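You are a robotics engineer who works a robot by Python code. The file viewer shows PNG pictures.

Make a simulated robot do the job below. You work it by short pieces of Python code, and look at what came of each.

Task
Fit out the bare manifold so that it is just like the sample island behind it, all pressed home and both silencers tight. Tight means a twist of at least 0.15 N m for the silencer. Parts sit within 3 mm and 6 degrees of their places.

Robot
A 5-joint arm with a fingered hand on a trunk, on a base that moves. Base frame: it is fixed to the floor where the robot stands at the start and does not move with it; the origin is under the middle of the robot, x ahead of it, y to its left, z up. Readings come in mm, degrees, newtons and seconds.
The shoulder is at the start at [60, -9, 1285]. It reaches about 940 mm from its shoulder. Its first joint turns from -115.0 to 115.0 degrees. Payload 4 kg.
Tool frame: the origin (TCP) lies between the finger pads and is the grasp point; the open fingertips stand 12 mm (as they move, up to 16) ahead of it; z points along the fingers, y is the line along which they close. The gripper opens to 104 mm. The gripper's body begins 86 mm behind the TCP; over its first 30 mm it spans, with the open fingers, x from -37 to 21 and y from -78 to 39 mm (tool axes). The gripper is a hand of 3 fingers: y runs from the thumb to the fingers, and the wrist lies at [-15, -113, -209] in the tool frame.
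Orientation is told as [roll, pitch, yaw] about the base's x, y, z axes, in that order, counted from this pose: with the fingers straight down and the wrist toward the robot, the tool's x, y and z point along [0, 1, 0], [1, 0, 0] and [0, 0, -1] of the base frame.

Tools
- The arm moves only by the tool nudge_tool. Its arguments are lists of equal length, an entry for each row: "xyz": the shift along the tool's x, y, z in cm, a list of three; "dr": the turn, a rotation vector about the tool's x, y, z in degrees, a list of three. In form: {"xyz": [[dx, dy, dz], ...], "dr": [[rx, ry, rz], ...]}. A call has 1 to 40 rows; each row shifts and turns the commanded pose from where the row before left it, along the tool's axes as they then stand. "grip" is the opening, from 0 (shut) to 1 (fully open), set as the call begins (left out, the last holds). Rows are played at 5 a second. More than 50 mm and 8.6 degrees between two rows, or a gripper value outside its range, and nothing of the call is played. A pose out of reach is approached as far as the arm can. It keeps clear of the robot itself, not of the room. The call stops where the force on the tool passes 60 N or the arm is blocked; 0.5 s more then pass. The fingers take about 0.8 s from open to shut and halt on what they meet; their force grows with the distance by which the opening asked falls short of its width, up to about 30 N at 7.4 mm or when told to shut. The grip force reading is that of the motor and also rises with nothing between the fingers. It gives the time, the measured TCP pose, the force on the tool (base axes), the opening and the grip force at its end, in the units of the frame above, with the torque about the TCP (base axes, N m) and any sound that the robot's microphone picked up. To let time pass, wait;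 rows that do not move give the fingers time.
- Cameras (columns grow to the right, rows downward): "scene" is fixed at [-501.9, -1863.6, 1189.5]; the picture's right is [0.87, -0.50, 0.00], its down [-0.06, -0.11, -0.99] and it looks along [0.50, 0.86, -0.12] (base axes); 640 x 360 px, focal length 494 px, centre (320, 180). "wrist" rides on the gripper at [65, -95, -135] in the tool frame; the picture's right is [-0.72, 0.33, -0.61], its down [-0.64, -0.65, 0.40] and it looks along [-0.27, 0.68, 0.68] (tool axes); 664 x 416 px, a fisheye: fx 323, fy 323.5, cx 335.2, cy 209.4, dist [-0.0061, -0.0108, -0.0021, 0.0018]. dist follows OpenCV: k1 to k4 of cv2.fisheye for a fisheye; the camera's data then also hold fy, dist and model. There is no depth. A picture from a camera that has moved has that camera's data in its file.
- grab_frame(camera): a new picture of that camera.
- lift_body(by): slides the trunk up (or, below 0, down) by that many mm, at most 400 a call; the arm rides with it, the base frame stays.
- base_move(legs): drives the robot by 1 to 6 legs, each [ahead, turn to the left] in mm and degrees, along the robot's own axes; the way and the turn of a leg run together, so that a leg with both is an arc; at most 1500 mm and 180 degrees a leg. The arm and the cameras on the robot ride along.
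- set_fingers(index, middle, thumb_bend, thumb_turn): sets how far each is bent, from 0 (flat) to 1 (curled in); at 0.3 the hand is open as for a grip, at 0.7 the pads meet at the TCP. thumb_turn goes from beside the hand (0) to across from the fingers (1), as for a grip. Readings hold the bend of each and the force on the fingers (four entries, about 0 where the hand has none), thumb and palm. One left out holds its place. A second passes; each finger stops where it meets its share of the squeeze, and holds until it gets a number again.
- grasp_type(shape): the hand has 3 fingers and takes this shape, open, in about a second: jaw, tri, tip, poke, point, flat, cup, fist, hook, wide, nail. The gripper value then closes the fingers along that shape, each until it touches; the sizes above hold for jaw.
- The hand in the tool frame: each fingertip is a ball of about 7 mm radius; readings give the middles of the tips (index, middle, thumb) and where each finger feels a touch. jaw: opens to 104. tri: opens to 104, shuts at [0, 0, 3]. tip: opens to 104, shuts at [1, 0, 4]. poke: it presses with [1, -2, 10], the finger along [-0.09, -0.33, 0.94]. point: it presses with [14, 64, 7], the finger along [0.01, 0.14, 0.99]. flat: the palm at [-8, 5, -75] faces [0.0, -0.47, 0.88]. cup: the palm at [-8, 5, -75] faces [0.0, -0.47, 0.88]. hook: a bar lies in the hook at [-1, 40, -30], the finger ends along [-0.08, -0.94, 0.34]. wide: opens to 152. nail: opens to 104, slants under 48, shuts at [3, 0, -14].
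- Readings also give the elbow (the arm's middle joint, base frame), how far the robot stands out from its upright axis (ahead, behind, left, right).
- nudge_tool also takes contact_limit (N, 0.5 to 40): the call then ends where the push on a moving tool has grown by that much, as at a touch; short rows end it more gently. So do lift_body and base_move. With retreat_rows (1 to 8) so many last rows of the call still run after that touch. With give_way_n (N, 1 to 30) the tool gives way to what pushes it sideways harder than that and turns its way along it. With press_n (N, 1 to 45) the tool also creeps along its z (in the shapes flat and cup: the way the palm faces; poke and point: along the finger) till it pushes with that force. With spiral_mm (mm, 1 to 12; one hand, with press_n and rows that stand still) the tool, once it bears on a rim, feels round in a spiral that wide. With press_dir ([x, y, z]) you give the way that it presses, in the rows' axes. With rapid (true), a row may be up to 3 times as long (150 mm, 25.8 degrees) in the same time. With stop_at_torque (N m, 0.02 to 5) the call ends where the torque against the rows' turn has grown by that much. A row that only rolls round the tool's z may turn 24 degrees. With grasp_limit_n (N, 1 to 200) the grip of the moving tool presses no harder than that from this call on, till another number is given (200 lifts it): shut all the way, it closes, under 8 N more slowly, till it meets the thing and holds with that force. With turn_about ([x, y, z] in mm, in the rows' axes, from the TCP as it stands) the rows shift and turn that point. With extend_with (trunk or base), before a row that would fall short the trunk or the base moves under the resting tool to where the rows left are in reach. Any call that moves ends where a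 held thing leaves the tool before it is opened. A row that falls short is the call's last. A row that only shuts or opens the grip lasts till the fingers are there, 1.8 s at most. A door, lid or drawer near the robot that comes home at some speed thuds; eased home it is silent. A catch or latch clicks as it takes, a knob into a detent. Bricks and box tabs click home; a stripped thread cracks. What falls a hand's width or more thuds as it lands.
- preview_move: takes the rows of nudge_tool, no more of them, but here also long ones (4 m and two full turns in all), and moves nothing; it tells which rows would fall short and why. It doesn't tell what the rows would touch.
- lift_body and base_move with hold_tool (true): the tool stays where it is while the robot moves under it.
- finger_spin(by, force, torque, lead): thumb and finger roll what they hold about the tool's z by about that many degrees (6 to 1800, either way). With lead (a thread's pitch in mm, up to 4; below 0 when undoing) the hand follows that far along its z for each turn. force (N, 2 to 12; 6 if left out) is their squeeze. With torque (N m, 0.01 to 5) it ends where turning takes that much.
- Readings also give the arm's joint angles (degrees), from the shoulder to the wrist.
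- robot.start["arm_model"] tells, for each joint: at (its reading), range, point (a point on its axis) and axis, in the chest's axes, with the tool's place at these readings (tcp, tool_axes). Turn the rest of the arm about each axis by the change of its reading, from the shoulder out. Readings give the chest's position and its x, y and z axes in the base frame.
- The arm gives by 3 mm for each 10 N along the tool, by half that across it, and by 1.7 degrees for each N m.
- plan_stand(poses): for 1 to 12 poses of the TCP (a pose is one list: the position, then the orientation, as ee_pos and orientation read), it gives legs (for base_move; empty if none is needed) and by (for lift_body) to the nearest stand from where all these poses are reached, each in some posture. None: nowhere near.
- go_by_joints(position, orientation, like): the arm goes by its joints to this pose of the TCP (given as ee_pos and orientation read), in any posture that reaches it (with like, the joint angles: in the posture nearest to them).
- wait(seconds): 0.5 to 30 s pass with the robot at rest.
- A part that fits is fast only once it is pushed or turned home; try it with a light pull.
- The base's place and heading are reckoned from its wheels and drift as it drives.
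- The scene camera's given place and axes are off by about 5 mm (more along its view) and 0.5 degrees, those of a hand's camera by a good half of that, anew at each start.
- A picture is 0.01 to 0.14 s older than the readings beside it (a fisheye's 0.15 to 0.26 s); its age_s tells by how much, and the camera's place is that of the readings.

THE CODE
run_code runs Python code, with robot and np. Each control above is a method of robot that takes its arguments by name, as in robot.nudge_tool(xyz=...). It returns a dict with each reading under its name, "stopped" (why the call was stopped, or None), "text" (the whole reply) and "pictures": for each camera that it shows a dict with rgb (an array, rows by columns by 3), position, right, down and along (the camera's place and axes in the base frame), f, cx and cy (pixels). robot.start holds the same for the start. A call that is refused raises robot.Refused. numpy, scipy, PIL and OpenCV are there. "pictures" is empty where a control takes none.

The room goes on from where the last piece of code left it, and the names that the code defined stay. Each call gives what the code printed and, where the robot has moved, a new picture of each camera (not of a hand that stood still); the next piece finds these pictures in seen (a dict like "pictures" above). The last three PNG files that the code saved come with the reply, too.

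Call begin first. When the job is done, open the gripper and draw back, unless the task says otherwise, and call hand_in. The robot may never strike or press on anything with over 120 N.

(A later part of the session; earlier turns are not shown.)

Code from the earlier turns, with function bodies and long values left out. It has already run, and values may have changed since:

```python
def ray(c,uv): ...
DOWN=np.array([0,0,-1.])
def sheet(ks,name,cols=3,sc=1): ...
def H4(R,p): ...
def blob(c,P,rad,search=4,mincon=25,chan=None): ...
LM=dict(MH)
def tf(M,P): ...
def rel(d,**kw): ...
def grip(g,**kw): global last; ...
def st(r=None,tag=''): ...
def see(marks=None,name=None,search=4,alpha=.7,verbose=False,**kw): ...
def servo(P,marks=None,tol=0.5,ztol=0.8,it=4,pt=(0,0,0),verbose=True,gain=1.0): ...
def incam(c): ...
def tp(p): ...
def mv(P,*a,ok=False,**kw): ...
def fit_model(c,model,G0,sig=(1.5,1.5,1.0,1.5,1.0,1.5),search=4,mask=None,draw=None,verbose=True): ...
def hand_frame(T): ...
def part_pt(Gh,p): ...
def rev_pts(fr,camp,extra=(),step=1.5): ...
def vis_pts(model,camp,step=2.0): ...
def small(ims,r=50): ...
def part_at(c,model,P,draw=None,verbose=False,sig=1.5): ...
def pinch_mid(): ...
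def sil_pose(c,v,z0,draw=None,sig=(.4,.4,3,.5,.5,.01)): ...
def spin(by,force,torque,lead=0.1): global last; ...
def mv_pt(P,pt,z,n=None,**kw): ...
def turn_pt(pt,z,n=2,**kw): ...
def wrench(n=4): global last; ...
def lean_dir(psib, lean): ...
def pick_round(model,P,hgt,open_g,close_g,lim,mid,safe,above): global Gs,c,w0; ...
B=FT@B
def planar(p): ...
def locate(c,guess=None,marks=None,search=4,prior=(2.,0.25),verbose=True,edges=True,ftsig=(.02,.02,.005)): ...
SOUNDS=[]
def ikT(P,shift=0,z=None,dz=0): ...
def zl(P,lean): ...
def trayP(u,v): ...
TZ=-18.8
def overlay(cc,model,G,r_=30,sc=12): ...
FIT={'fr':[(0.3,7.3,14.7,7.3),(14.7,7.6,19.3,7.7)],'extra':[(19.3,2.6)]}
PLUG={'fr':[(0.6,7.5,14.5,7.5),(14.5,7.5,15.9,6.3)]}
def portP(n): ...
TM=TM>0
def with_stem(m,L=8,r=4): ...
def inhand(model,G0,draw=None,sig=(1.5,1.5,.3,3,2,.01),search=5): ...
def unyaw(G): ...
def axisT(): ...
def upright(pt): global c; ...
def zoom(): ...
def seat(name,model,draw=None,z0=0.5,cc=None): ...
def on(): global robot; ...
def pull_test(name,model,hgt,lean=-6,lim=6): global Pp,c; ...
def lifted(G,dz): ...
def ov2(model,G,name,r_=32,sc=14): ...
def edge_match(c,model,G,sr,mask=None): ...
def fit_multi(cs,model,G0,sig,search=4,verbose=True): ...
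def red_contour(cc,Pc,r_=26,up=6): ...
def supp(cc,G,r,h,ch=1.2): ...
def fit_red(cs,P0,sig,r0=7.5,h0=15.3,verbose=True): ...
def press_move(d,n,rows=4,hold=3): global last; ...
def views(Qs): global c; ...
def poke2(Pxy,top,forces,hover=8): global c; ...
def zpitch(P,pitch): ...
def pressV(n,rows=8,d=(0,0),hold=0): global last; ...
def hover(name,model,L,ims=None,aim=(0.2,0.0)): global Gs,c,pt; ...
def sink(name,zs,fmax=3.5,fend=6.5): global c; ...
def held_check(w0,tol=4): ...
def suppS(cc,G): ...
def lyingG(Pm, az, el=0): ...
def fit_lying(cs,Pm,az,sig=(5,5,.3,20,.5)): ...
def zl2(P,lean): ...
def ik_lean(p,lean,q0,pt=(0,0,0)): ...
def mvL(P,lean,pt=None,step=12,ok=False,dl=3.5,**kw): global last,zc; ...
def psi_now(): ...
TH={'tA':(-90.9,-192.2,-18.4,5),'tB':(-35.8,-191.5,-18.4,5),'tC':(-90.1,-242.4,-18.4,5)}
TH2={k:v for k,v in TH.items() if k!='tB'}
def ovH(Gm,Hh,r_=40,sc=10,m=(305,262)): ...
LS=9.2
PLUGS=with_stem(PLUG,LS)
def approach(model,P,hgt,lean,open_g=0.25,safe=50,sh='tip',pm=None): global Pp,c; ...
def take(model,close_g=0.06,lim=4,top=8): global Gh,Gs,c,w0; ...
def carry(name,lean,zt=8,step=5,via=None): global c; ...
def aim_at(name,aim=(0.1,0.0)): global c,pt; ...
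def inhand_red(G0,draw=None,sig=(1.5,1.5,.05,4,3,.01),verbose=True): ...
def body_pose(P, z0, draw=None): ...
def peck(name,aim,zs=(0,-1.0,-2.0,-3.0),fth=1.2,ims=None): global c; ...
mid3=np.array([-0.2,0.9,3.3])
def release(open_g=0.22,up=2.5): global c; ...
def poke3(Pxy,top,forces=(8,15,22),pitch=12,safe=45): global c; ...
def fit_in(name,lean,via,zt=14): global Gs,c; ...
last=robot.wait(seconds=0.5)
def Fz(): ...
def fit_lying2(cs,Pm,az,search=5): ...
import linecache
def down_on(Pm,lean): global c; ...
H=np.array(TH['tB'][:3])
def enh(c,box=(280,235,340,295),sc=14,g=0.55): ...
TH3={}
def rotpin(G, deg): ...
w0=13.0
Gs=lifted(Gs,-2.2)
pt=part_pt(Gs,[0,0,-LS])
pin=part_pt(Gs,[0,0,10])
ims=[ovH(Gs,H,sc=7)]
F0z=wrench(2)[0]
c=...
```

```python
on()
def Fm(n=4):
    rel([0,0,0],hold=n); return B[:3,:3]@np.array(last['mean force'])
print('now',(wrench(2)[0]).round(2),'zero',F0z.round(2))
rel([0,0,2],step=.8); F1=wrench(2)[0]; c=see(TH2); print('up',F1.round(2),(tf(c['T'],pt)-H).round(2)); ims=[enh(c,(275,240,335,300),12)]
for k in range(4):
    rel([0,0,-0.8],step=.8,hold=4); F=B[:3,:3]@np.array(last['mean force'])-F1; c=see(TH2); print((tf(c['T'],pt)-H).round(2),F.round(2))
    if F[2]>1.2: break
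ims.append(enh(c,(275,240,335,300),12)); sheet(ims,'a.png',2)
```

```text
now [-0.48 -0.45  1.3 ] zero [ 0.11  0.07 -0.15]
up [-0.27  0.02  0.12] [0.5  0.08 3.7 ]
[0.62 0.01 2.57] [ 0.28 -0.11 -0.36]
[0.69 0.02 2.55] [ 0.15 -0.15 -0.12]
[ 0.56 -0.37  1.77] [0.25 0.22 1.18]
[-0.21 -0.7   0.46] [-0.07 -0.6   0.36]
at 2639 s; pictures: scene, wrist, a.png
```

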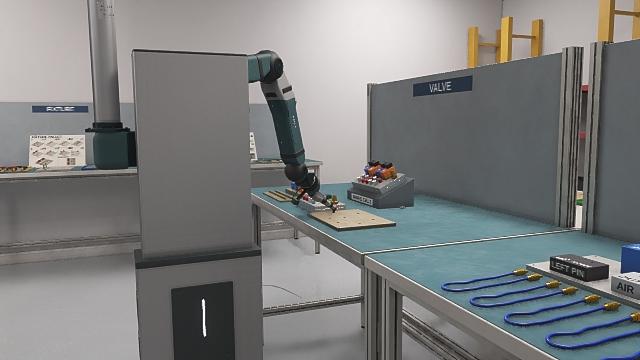

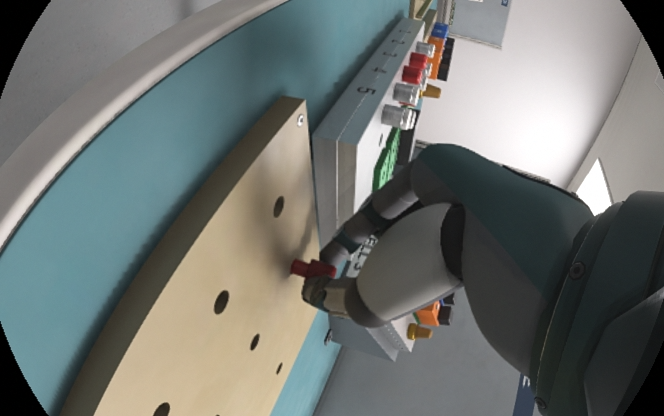

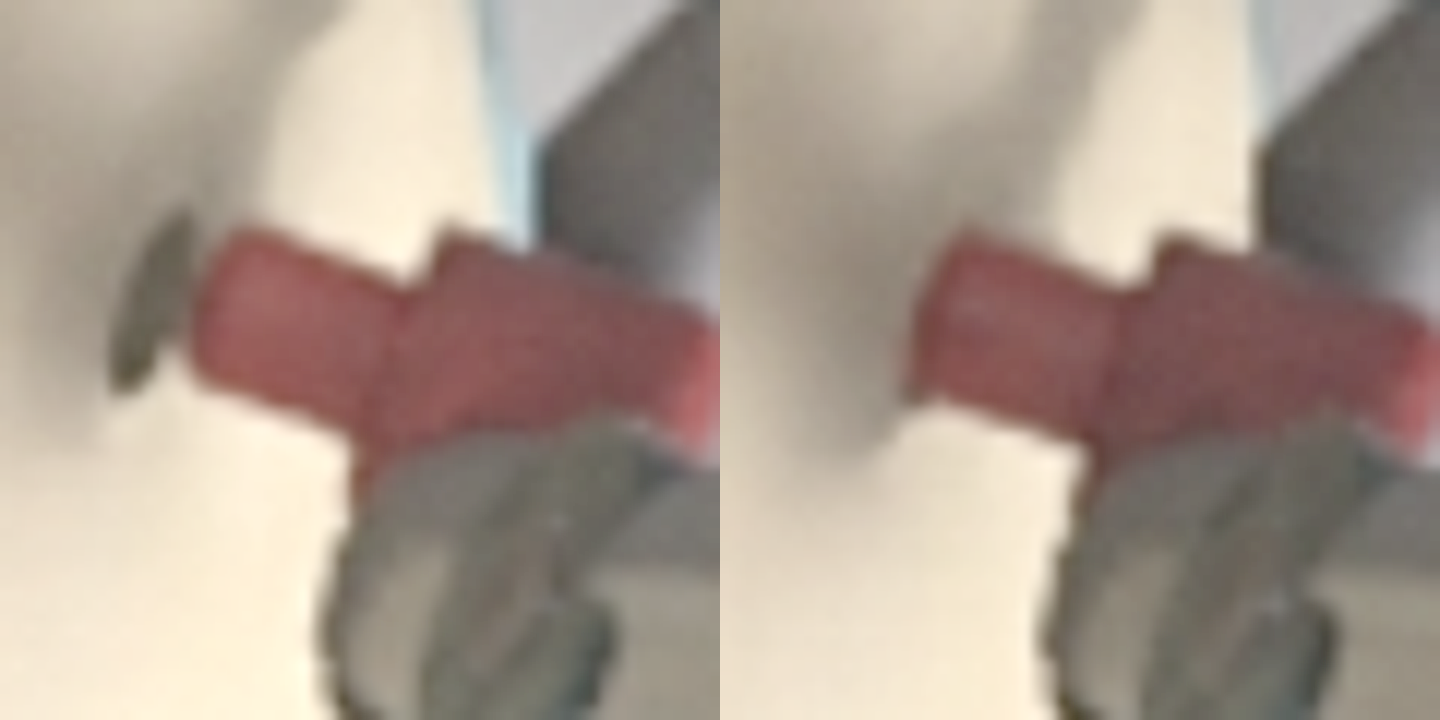

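```python
on()
F=np.array([-0.1,-0.6,0.3])
for k in range(7):
    e=np.clip(F[:2]*0.5,-.4,.4)
    rel([e[0],e[1],-1.2],step=.8,hold=4); F=B[:3,:3]@np.array(last['mean force'])-F1; c=see(TH2); p=tf(c['T'],pt)-H; print(p.round(2),F.round(2),last['grip_force'])
    if np.linalg.norm(F)>1.6 or p[2]<-6.3: break
ims=[enh(c,(275,240,335,300),12)]; sheet(ims,'a.png',1)
```

```text
[-0.04 -1.06 -0.61] [-0.12 -0.31  0.26] 4.7
[ 0.   -1.24 -1.62] [-0.21 -0.17  0.22] 4.0
[-0.31 -2.32 -2.81] [-0.11 -0.02 -0.21] 3.9
[-0.05 -1.57 -3.74] [-0.22 -0.66  0.17] 4.4
[-0.38 -2.09 -5.55] [ 0.04 -0.16  0.29] 3.7
[-0.73 -2.33 -6.25] [-1.18  0.21  1.76] 3.9
at 2650 s; pictures: scene, wrist, a.png
```

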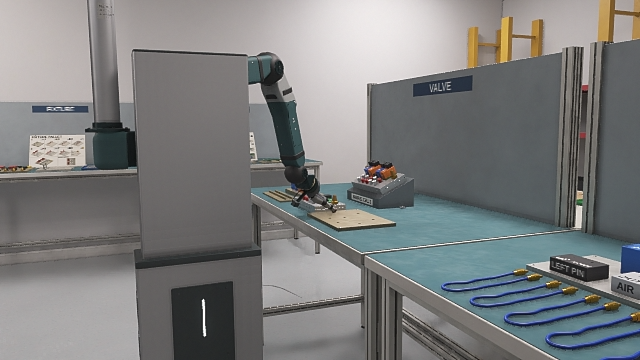

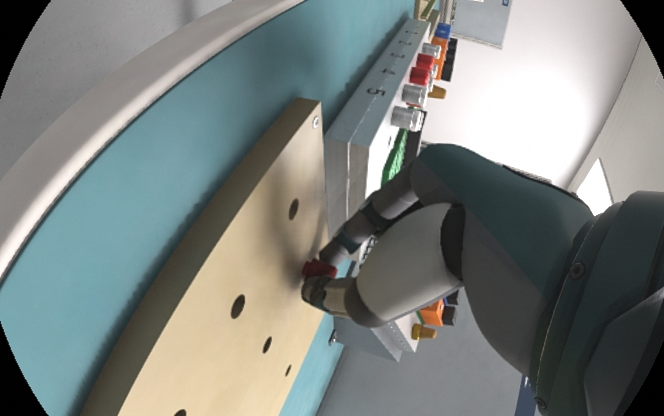

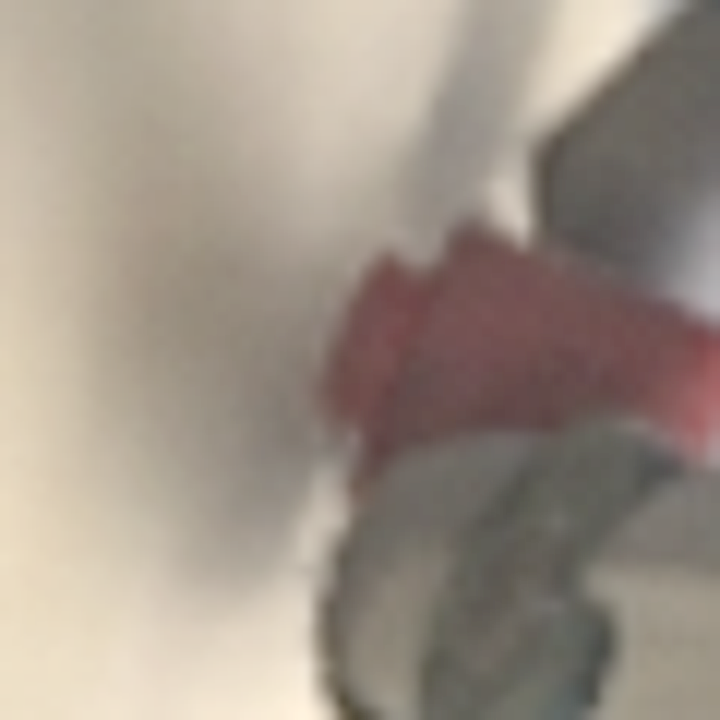

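```python
on()
grip(0.23); st(); c=see(TH2); ims=[ovH(Gs,H,sc=9)]
rel([0,0,2],ok=True); rel([0,0,27],step=3,ok=True); st()
mvL([-45,-215,45],-6,step=6); c=see({**LM,**TH2},alpha=1,verbose=True); print(psi_now())
G=fit_model(c['cT'],PLUG,H4(np.eye(3),[H[0],H[1],TZ]),sig=(.3,.3,3,1,1,.01),draw=ims); sheet(ims,'a.png',2)
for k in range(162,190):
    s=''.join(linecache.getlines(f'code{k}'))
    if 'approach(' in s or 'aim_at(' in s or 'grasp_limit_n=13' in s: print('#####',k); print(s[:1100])
```

```text
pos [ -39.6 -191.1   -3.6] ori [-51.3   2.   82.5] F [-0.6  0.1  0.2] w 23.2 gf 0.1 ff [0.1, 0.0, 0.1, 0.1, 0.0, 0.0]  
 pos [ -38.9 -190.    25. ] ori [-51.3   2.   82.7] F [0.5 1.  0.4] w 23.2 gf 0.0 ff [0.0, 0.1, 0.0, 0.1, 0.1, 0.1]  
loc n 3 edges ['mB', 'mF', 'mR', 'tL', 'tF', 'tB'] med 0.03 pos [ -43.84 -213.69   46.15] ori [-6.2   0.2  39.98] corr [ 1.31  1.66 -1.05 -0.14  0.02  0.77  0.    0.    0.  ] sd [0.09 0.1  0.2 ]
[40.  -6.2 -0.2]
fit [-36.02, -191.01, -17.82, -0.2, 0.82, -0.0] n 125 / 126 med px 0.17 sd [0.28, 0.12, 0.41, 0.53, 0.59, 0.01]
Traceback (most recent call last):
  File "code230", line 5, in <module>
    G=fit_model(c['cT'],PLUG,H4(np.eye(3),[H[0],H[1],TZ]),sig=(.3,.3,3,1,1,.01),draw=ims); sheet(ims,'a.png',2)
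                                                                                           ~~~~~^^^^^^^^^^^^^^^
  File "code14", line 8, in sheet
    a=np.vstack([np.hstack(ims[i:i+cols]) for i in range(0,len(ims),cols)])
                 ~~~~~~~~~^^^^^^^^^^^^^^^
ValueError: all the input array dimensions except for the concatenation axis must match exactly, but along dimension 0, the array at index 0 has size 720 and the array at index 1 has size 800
at 2658 s; pictures: scene, wrist
```

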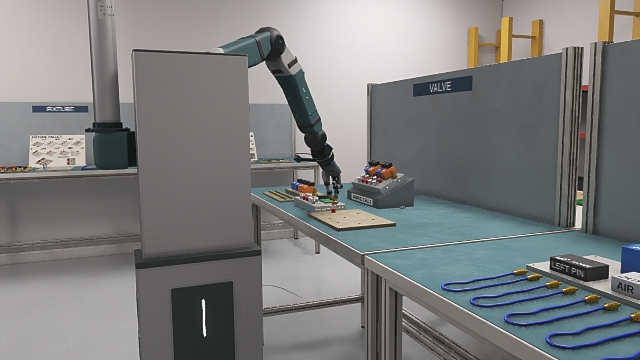

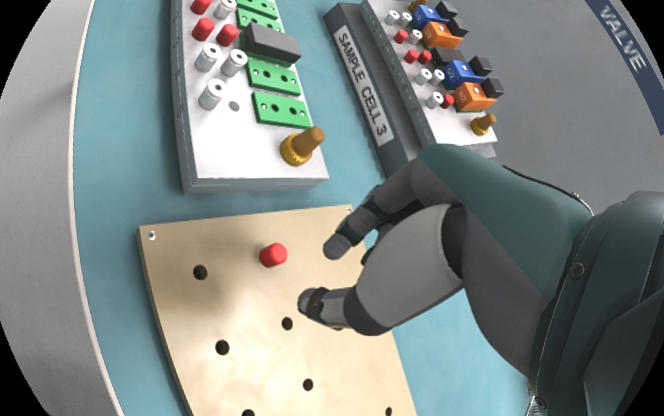

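```python
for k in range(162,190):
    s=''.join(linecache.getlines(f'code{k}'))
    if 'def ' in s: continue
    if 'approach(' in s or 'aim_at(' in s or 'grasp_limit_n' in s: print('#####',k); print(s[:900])
print(portP('r5'),portP('f5'),portP('r4'))
```

```text
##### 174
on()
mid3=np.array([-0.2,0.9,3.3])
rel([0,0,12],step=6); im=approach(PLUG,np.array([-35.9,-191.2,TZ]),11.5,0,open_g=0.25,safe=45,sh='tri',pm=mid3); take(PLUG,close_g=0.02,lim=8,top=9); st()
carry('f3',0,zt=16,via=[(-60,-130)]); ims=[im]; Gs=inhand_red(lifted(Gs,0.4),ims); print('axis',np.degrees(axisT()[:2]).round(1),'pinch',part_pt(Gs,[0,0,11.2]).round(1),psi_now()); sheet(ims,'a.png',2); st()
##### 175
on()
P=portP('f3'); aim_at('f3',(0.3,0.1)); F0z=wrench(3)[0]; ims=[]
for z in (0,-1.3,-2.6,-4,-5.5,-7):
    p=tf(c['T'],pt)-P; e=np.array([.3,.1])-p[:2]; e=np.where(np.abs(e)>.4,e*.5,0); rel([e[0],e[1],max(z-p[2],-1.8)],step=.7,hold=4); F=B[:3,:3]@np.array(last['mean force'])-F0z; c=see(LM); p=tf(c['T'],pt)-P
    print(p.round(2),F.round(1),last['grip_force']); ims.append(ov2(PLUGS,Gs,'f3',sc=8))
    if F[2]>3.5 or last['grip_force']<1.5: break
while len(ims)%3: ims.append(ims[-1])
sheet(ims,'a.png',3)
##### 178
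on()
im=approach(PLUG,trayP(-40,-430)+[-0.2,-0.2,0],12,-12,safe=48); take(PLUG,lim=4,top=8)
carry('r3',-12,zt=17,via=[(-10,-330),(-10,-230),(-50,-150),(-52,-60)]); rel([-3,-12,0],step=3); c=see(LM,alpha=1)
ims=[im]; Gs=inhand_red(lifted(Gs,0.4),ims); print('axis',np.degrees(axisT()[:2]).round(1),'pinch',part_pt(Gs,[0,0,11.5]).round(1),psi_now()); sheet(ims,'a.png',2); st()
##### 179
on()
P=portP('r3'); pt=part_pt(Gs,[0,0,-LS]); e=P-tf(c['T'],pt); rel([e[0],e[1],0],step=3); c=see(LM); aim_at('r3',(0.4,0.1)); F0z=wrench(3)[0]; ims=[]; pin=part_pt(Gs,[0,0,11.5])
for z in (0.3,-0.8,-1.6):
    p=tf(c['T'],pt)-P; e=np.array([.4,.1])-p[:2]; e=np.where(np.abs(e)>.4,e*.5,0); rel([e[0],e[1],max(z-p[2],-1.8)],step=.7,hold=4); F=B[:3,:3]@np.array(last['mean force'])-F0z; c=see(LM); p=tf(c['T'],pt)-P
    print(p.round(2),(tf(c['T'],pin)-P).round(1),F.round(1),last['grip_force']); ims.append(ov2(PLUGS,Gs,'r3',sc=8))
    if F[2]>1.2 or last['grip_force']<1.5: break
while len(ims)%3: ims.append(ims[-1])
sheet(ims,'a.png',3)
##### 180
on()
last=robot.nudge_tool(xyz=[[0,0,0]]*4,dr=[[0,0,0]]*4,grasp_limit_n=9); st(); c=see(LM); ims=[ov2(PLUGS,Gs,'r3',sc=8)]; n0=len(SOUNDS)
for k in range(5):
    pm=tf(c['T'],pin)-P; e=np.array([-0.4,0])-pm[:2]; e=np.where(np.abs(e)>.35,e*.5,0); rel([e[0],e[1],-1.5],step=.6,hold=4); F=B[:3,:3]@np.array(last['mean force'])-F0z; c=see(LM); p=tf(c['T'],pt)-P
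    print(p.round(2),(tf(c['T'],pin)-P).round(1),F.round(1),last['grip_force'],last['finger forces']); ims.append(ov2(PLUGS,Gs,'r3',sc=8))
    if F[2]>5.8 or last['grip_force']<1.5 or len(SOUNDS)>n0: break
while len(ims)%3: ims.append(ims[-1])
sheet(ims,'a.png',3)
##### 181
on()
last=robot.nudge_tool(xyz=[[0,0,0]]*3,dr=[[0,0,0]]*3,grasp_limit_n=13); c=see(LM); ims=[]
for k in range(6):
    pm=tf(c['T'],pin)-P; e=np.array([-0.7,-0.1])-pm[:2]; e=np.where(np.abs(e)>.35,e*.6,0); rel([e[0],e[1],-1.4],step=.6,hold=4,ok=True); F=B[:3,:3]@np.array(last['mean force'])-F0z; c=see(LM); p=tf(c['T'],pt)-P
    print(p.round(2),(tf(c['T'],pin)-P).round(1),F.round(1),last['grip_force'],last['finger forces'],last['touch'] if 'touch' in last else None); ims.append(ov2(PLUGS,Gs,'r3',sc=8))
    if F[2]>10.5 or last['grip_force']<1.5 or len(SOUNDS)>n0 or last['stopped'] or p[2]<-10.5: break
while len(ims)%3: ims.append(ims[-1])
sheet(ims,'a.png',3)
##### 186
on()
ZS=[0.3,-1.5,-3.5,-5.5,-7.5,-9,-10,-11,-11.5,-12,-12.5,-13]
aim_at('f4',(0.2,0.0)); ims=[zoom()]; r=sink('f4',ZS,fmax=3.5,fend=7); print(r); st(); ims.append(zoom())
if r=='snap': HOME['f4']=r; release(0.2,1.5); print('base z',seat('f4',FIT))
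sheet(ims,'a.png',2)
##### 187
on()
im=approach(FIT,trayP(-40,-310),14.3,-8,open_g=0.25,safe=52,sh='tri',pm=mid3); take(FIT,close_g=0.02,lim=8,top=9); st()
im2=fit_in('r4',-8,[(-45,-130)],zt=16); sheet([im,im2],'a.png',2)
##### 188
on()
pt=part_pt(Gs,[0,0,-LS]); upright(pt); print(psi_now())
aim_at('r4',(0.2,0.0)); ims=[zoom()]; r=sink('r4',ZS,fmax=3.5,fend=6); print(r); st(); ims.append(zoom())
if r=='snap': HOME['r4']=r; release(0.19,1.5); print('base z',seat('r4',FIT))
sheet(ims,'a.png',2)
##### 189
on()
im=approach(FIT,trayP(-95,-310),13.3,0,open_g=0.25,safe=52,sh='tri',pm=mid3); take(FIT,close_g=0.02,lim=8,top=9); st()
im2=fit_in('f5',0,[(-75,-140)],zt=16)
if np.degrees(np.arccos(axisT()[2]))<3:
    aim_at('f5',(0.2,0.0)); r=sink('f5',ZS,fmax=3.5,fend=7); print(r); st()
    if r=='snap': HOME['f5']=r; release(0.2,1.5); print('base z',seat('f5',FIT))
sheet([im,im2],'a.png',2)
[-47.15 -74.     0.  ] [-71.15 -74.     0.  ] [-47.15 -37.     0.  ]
at 2658 s; pictures: none, as the robot has not moved
```

```python
on()
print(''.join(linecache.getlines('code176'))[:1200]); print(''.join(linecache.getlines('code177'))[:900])
rel([0,0,8],step=6); im=approach(PLUG,np.array([-35.9,-191.3,TZ]),11.6,-7,open_g=0.25,safe=48,sh='tri',pm=mid3); take(PLUG,close_g=0.02,lim=8,top=8); st()
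mvL([-45,-150,8],-7,pt=part_pt(Gs,[0,0,-LS]),step=4); held_check(w0); mvL([-47,-97,13],-7,pt=part_pt(Gs,[0,0,-LS]),step=4); held_check(w0); c=see(LM,alpha=1)
ims=[im]; Gs=inhand_red(lifted(Gs,0.4),ims); print('axis',np.degrees(axisT()[:2]).round(1),'pinch',part_pt(Gs,[0,0,11.4]).round(1),psi_now()); sheet(ims,'a.png',2); st()
```

```text
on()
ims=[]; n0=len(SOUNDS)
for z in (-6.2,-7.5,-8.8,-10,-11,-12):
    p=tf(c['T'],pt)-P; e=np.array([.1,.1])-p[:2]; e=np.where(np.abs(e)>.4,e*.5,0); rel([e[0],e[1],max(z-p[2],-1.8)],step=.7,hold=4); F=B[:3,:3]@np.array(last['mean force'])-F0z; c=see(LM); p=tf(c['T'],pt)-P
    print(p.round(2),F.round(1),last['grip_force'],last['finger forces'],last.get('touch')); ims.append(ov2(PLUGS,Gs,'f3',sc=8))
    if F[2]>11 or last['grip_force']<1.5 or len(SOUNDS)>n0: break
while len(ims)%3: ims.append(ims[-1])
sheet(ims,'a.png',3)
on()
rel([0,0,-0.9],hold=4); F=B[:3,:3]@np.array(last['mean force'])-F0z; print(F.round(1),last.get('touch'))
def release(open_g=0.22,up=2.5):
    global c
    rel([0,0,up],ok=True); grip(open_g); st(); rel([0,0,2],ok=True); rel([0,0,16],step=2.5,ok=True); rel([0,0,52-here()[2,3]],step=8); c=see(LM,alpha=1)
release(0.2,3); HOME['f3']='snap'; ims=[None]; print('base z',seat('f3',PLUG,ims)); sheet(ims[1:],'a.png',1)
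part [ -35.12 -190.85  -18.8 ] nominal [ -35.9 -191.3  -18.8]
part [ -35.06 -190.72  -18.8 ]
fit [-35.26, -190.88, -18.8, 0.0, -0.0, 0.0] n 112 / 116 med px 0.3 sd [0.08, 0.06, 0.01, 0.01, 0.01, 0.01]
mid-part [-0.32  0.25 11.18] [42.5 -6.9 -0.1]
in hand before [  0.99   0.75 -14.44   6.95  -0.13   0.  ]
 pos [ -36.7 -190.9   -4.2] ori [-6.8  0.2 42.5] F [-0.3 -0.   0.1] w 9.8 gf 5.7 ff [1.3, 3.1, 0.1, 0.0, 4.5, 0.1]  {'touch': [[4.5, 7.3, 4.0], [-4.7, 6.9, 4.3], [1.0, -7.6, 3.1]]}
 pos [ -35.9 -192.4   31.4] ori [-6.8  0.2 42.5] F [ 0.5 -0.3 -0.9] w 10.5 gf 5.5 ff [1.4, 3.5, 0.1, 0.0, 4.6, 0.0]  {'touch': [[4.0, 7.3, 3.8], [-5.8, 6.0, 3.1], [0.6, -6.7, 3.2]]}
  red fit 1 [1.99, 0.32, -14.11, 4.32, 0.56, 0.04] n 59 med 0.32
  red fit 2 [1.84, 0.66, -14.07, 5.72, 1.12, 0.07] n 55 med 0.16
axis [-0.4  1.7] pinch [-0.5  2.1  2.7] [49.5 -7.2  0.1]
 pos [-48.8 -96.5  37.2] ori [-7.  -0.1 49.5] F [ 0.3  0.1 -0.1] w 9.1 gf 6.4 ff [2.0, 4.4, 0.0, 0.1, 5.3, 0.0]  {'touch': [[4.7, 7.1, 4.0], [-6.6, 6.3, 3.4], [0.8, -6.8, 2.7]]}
at 2684 s; pictures: scene, wrist, a.png
```

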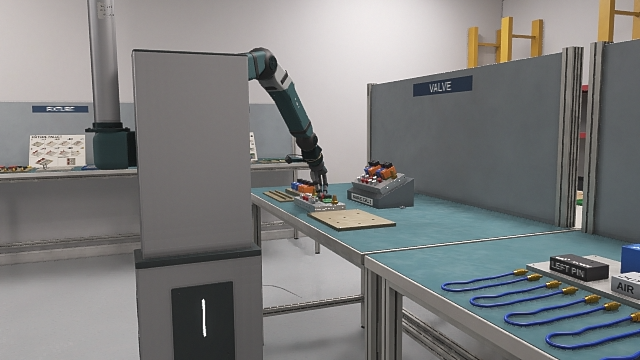

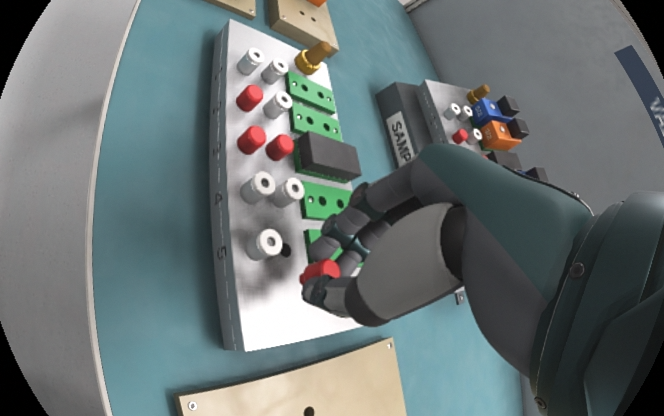

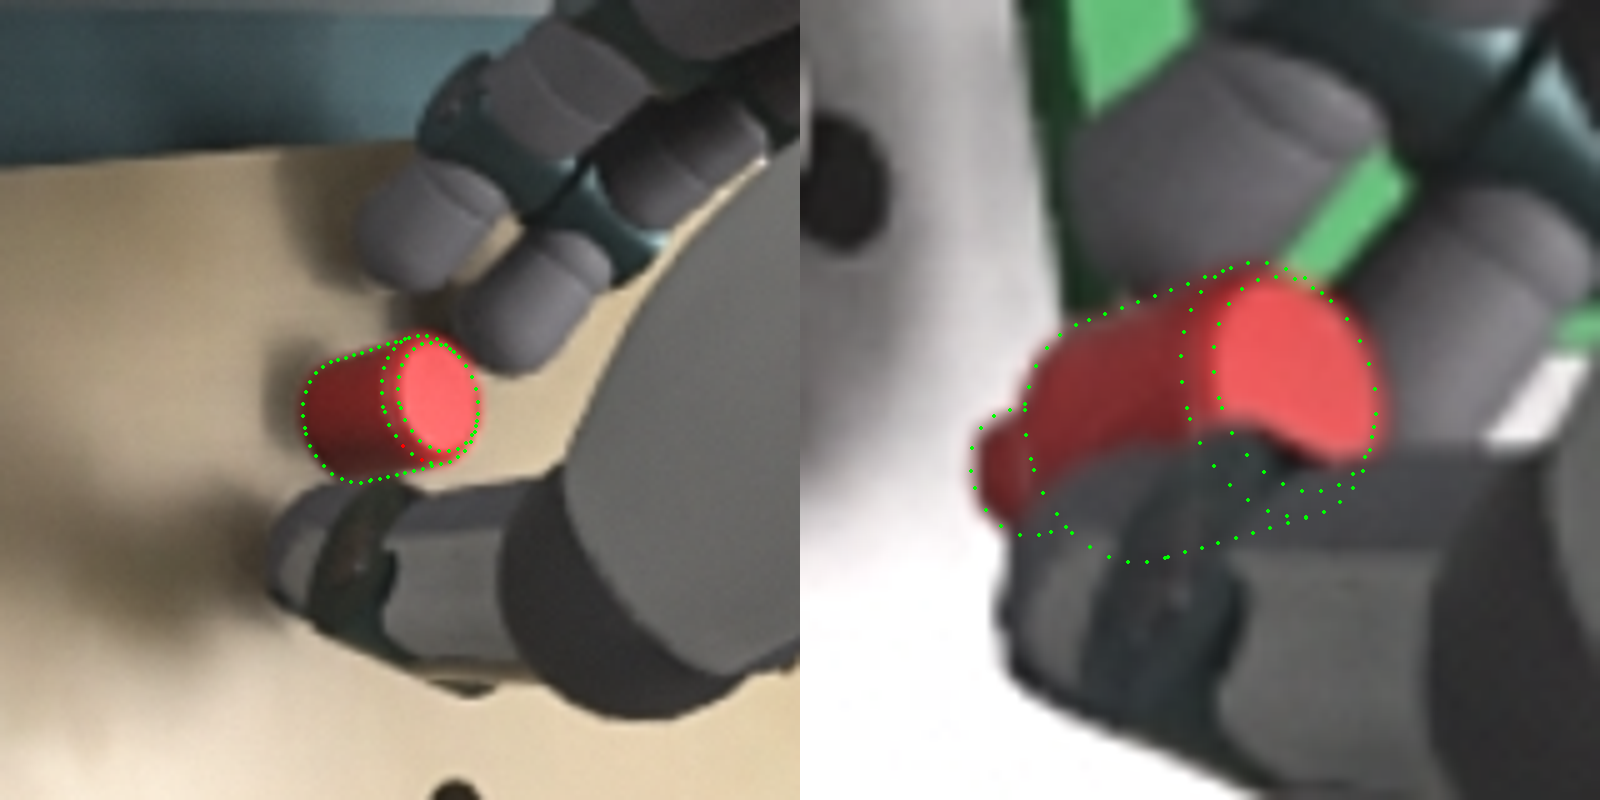

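```python
on()
print(FIT)
c=see(LM,alpha=1,verbose=True); print(c['res']); cc=c['cT']; FM={}
for n in ('f5','f4','r4','r2','f1','r1'):
    P=portP(n)+[0,0,18.3]; b=blob(cc,P,3,3)
    if b:
        d=ray(cc,np.array(b[0])[None])[0]; # best height on the port's axis
        s=((P-cc['position'])[:2]@d[:2])/(d[:2]@d[:2]); Q=cc['position']+d*s; print(n,(Q-portP(n)).round(2),b[1:]); FM[n+'t']=(*Q,3)
print(FM)
```

```text
{'fr': [(0.3, 7.3, 14.7, 7.3), (14.7, 7.6, 19.3, 7.7)], 'extra': [(19.3, 2.6)]}
loc n 0 edges ['mB', 'mF', 'mL', 'mR', 'gB', 'vF', 'tL', 'tB'] med 0.03 pos [-48.69 -96.52  37.29] ori [-7.15 -0.06 49.5 ] corr [ 0.12 -0.01  0.06 -0.13 -0.08 -0.03 -0.   -0.    0.  ] sd [0.18 0.12 0.26]
{'mB': (0.03, 6), 'mF': (0.09, 38), 'mL': (0.06, 7), 'mR': (0.02, 15), 'gB': (0.05, 3), 'vF': (-0.16, 4), 'tL': (-0.01, 28), 'tB': (0.01, 10)}
f5 [-0.07  0.17 18.92] (array([-70.76981735, -73.6536533 ,  18.3       ]), np.float32(0.95281774))
f4 [-0.08  0.11 18.88] (array([-70.81284279, -36.57967685,  18.3       ]), np.float32(0.9815794))
r4 [-0.09  0.14 18.99] (array([-46.62970892, -36.48403698,  18.3       ]), np.float32(0.95192677))
r2 [-1.000e-02  1.000e-02  1.901e+01] (array([-46.53027282,  37.74864186,  18.3       ]), np.float32(0.8844089))
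{'f5t': (np.float64(-71.2169585425878), np.float64(-73.83383287896278), np.float64(18.921791139983185), 3), 'f4t': (np.float64(-71.23045290542439), np.float64(-36.89264863817996), np.float64(18.880958850946314), 3), 'r4t': (np.float64(-47.237943928968065), np.float64(-36.856315837264205), np.float64(18.990225748458784), 3), 'r2t': (np.float64(-47.159542132299094), np.float64(37.00810844022314), np.float64(19.01355484448166), 3)}
at 2685 s; pictures: scene, wrist
```

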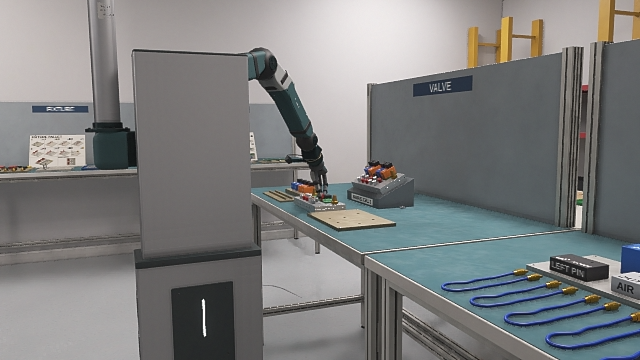

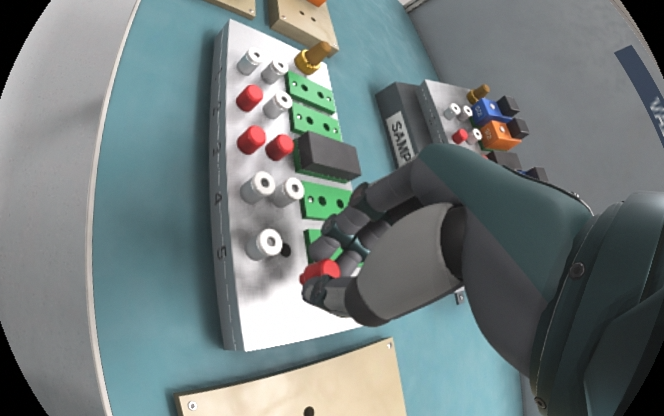

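```python
on()
LM.pop('r5',None)
for n in ('f5','f4','r4','r2','f1','r1'): LM[n+'t']=(*(portP(n)[:2]+[-0.05,0.08]),18.95,3)
P=portP('r5'); pt=part_pt(Gs,[0,0,-LS]); e=P-tf(c['T'],pt); rel([e[0],e[1],0],step=2.5); held_check(w0); c=see(LM,verbose=True)
aim_at('r5',(0.3,0.1)); F0z=wrench(3)[0]; ims=[]; n0=len(SOUNDS)
for z in (0,-1.3,-2.6,-4,-5.5,-7):
    p=tf(c['T'],pt)-P; e=np.array([.3,.1])-p[:2]; e=np.where(np.abs(e)>.4,e*.5,0); rel([e[0],e[1],max(z-p[2],-1.8)],step=.7,hold=4); F=B[:3,:3]@np.array(last['mean force'])-F0z; c=see(LM); p=tf(c['T'],pt)-P
    print(p.round(2),F.round(1),last['grip_force']); ims.append(ov2(PLUGS,Gs,'r5',sc=8))
    if F[2]>3.5 or last['grip_force']<1.5: break
sheet(ims,'a.png',3)
```

```text
loc n 5 edges ['mB', 'mF', 'mL', 'mR', 'gB', 'vF', 'tL', 'tB'] med 0.05 pos [-48.17 -74.34  36.55] ori [-7.220e+00  4.000e-02  5.098e+01] corr [-0.03  0.16  0.45 -0.11 -0.06 -0.01 -0.   -0.    0.  ] sd [0.09 0.08 0.11]
  tip [0.34 0.4  2.56] psi [51.  -7.2 -0. ] axis [-0.4  1.8]
[ 0.1  -0.74 -0.17] [-0.1  0.4 -0.2] 5.9
[ 0.54  0.48 -0.98] [-0.5  0.8  0.4] 5.2
[-0.1  -0.96 -1.68] [0.6 1.6 1.4] 5.8
[ 0.04  0.37 -2.64] [-0.6  0.3  2. ] 8.0
[-0.29  0.61 -4.88] [-0.1  0.2  4.1] 8.0
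at 2703 s; pictures: scene, wrist, a.png
```

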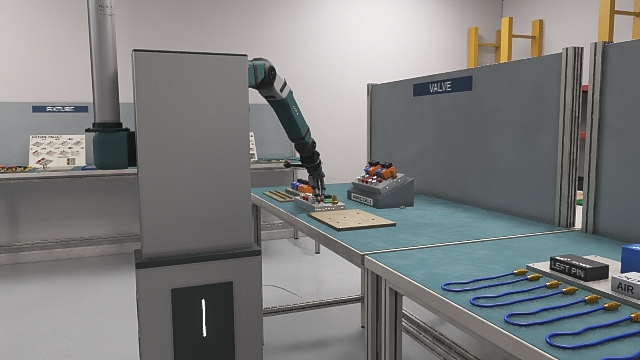

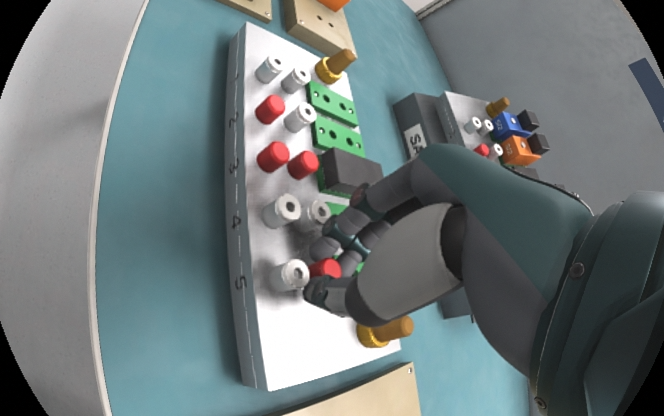

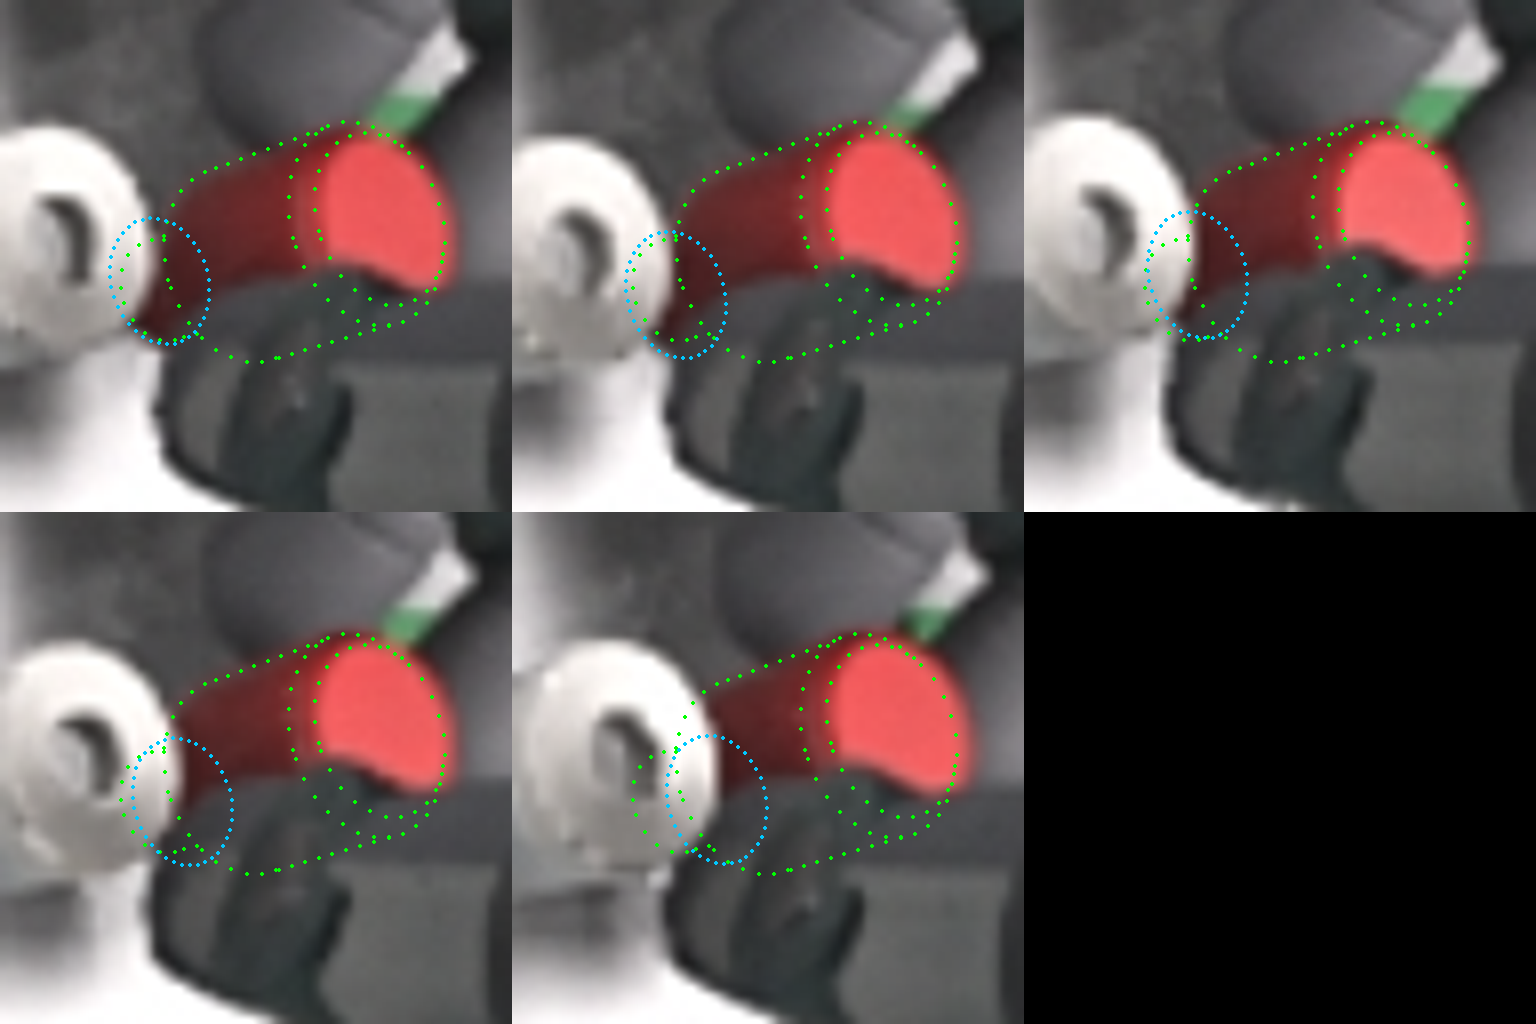

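```python
on()
ims=[]
for z in (-6.2,-7.5,-8.8,-10,-11,-12):
    p=tf(c['T'],pt)-P; e=np.array([.1,.2])-p[:2]; e=np.where(np.abs(e)>.5,e*.4,0); rel([e[0],e[1],min(-.6,max(z-p[2],-1.6))],step=.7,hold=4); F=B[:3,:3]@np.array(last['mean force'])-F0z; c=see(LM); p=tf(c['T'],pt)-P
    print(p.round(2),F.round(1),last['grip_force'],last['finger forces'],last.get('touch')); ims.append(ov2(PLUGS,Gs,'r5',sc=8))
    if F[2]>11 or np.hypot(*F[:2])>4 or last['grip_force']<1.5 or len(SOUNDS)>n0: break
sheet(ims,'a.png',3)
```

```text
[-0.06  0.67 -5.52] [-0.6  0.4  5.4] 8.2 [3.7, 6.2, 0.0, 0.0, 7.5, 0.1] [[4.0, 7.0, 3.6], [-6.3, 6.3, 3.3], [0.0, -7.9, 2.9]]
[-0.    0.12 -5.68] [0.  1.  5.9] 8.4 [4.3, 6.0, 0.1, 0.0, 6.9, 0.1] [[4.8, 7.3, 4.2], [-6.3, 6.8, 3.4], [-0.1, -6.0, 3.0]]
[ 0.21 -0.42 -6.4 ] [0.3 1.2 7.7] 8.0 [4.3, 6.1, 0.0, 0.0, 7.2, 0.0] [[5.4, 7.0, 4.2], [-5.9, 6.8, 3.6], [0.0, -5.8, 2.3]]
[ 0.11  0.28 -7.89] [0.2 0.1 7.7] 7.8 [3.8, 5.9, 0.1, 0.0, 7.6, 0.0] [[4.8, 6.9, 2.9], [-4.4, 6.6, 3.3], [0.1, -7.6, 2.9]]
[ 0.75  0.55 -8.85] [-0.5 -0.4  9.3] 7.7 [4.3, 5.4, 0.0, 0.0, 7.9, 0.1] [[5.0, 7.5, 3.2], [-5.9, 6.3, 3.1], [-0.6, -6.6, 3.0]]
[ 0.28  0.43 -9.61] [ 0.9 -1.7 11. ] 7.7 [6.3, 7.0, 0.0, 0.1, 8.7, 0.0] [[4.8, 7.5, 2.7], [-5.7, 6.1, 3.6], [-0.5, -6.6, 3.4]]
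at 2715 s; pictures: scene, wrist, a.png
```

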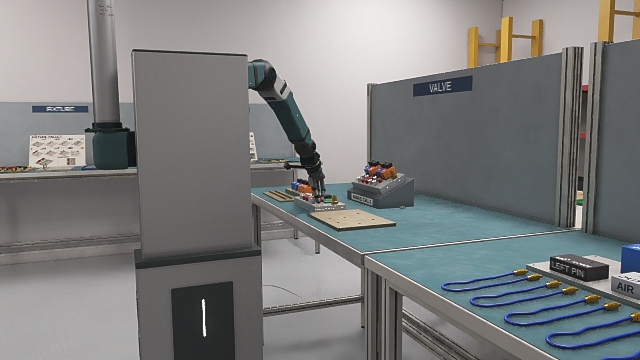

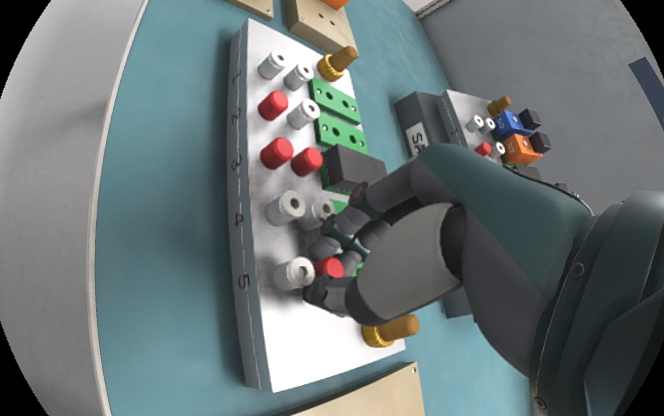

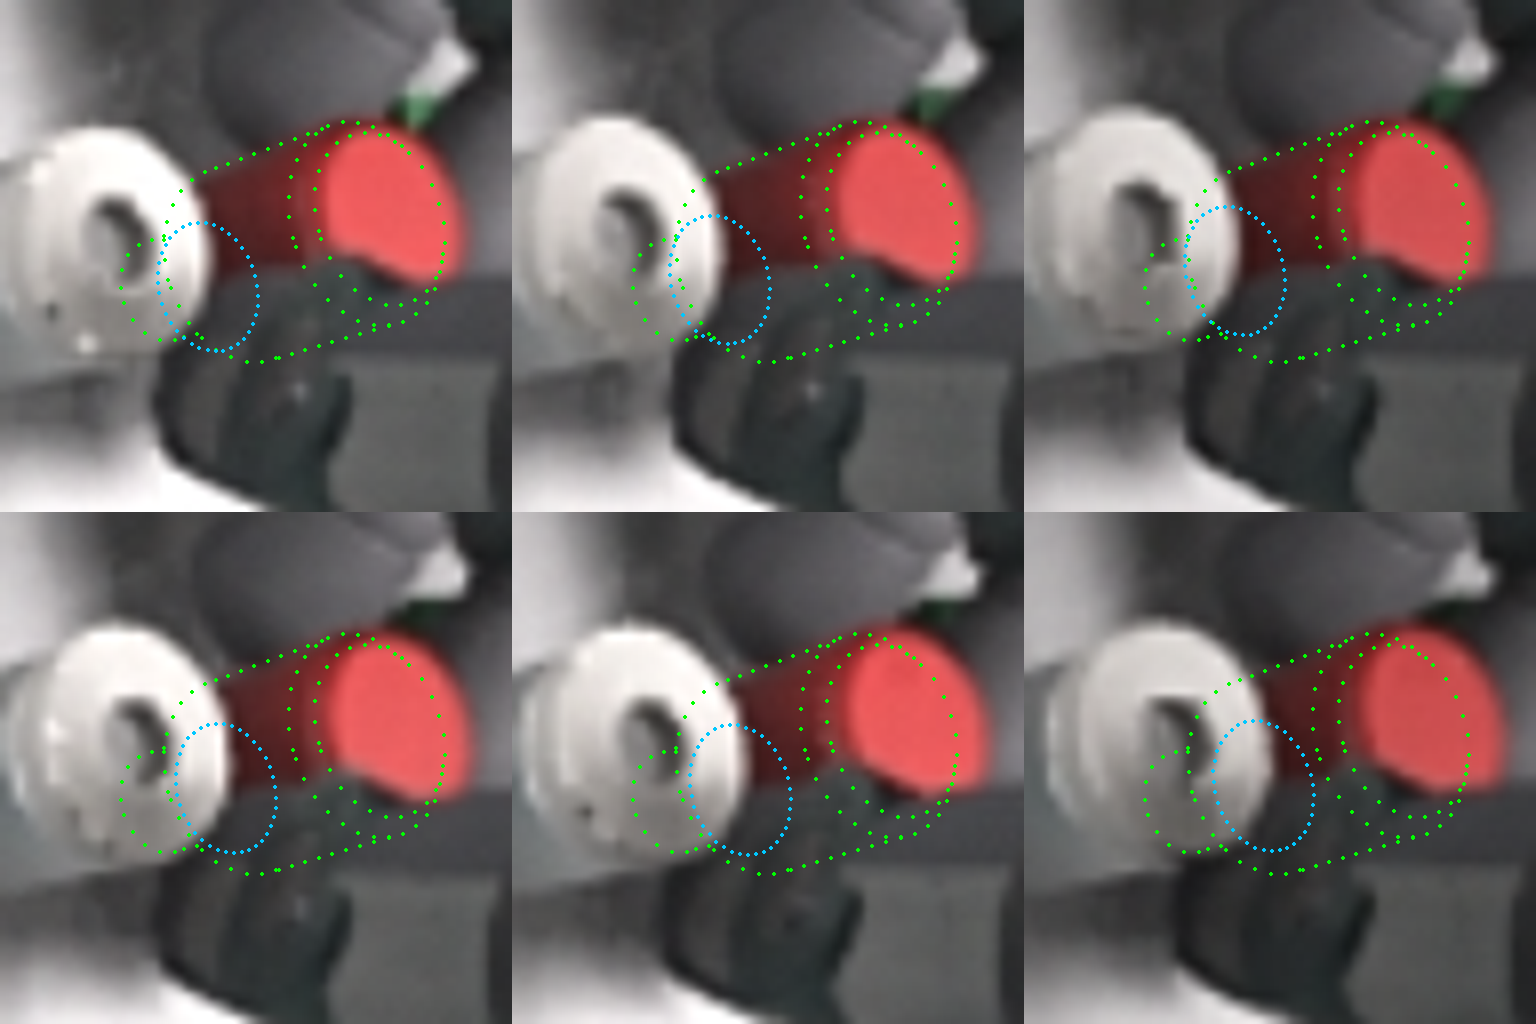

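```python
on()
release(0.19,2.5); ims=[None]; print('base z',seat('r5',PLUG,ims,z0=2)); sheet(ims[1:],'a.png',1)
```

```text
pos [-48.6 -76.3  16.1] ori [-7.  -0.2 51. ] F [-0.1 -1.5  1.6] w 17.5 gf 0.1 ff [4.0, 0.0, 0.0, 0.0, 0.0, 0.0]  {'touch': [[15.2, 26.2, -5.2], None, None]}
base z 2.71
at 2722 s; pictures: scene, wrist, a.png
```

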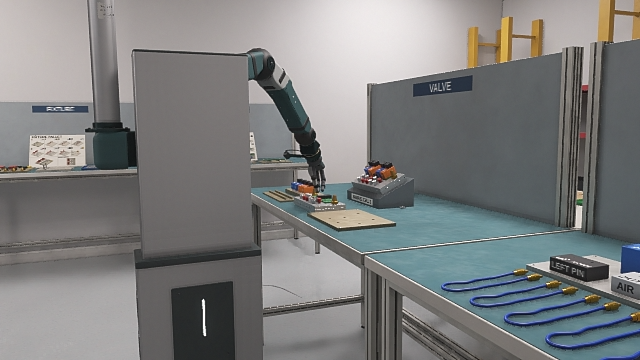

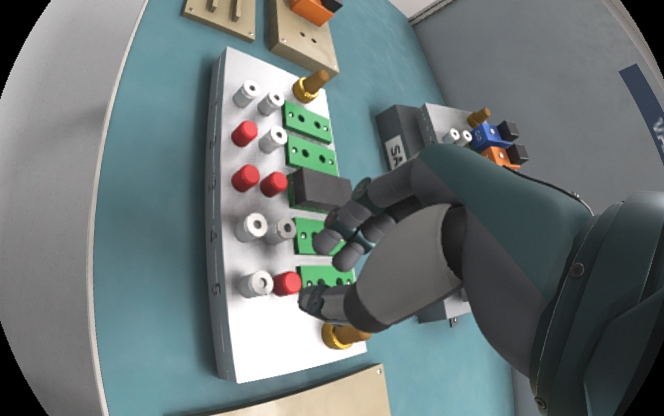

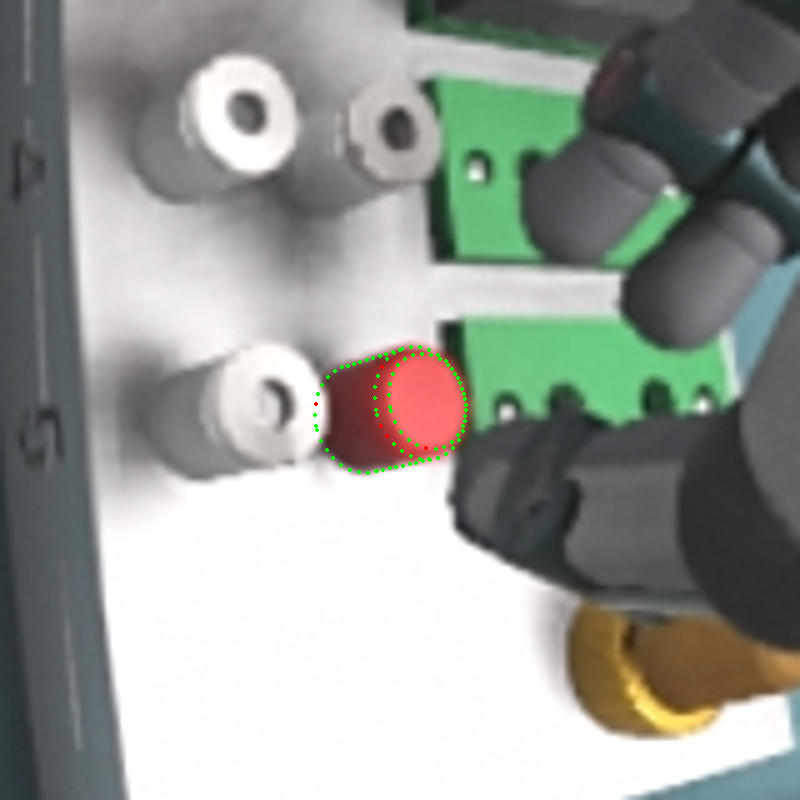

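```python
on(); n0=len(SOUNDS)
poke3(portP('r5')[:2],18.4,forces=(6,11,16,20),pitch=26,safe=50); c=see(LM,alpha=1); print(SOUNDS[n0:])
mv([-60,-95,75],z=DOWN,step=15); c=see(LM,alpha=1,ftsig=(3,3,1),verbose=True)
ims=[None]; print('r5',seat('r5',PLUG,ims,z0=0),{n:seat(n,PLUG if n in('f2','f3','r3') else FIT,z0=0) for n in ('f1','r1','f2','r2','f3','r3','f4','r4','f5')}); sheet(ims[1:],'a.png',1)
```

```text
pos [-47.5 -76.6  28.4] ori [ -0.  -26.2  41. ] F [-0.2 -1.3  1.7] w 0.2 gf 0.0 ff [1.2, 0.0, 0.0, 0.0, 0.1, 0.0] STOP stopped in row 6: the force on the tool changed by as much as was asked; the commanded pos {'touch': [[2.4, -2.5, 8.1], None, None]}
  touch [-0.7  0.4 25. ] [-0.2  0.8 25.3]
   6 [ 0.1 -0.1  4.5] None [ 0.7  1.3 22.9] [ 0.2  1.6 23.4]
   HEARD (2735.9, 'nudge_tool', 'snap')
   11 [1.1 0.4 8.4] None [ 0.6  2.2 20.2] [-0.1  1.1 19.6]
   16 [ 0.9 -1.8 14.4] None [-0.1  1.6 19.1] [ 0.7  2.1 19.1]
   20 [ 1.6 -1.5 19.4] None [-0.1  2.3 18.1] [ 0.7  2.  18.9]
[(2735.9, 'nudge_tool', 'snap')]
loc n 6 edges ['mB', 'mF', 'mL', 'mR', 'gB', 'gF', 'vF', 'tL', 'tB'] med 0.03 pos [-59.68 -94.92  75.37] ori [-1.400e-01  1.000e-02  4.043e+01] corr [ 0.04 -0.09 -0.32 -0.11 -0.09 -0.03 -0.11  0.06  0.03] sd [0.15 0.1  0.21]
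r5 -0.13 {'f1': np.float64(-0.49), 'r1': np.float64(-0.64), 'f2': np.float64(-0.3), 'r2': np.float64(-0.4), 'f3': np.float64(-0.36), 'r3': np.float64(-0.34), 'f4': np.float64(-0.41), 'r4': np.float64(-0.37), 'f5': np.float64(-0.61)}
at 2747 s; pictures: scene, wrist, a.png
```

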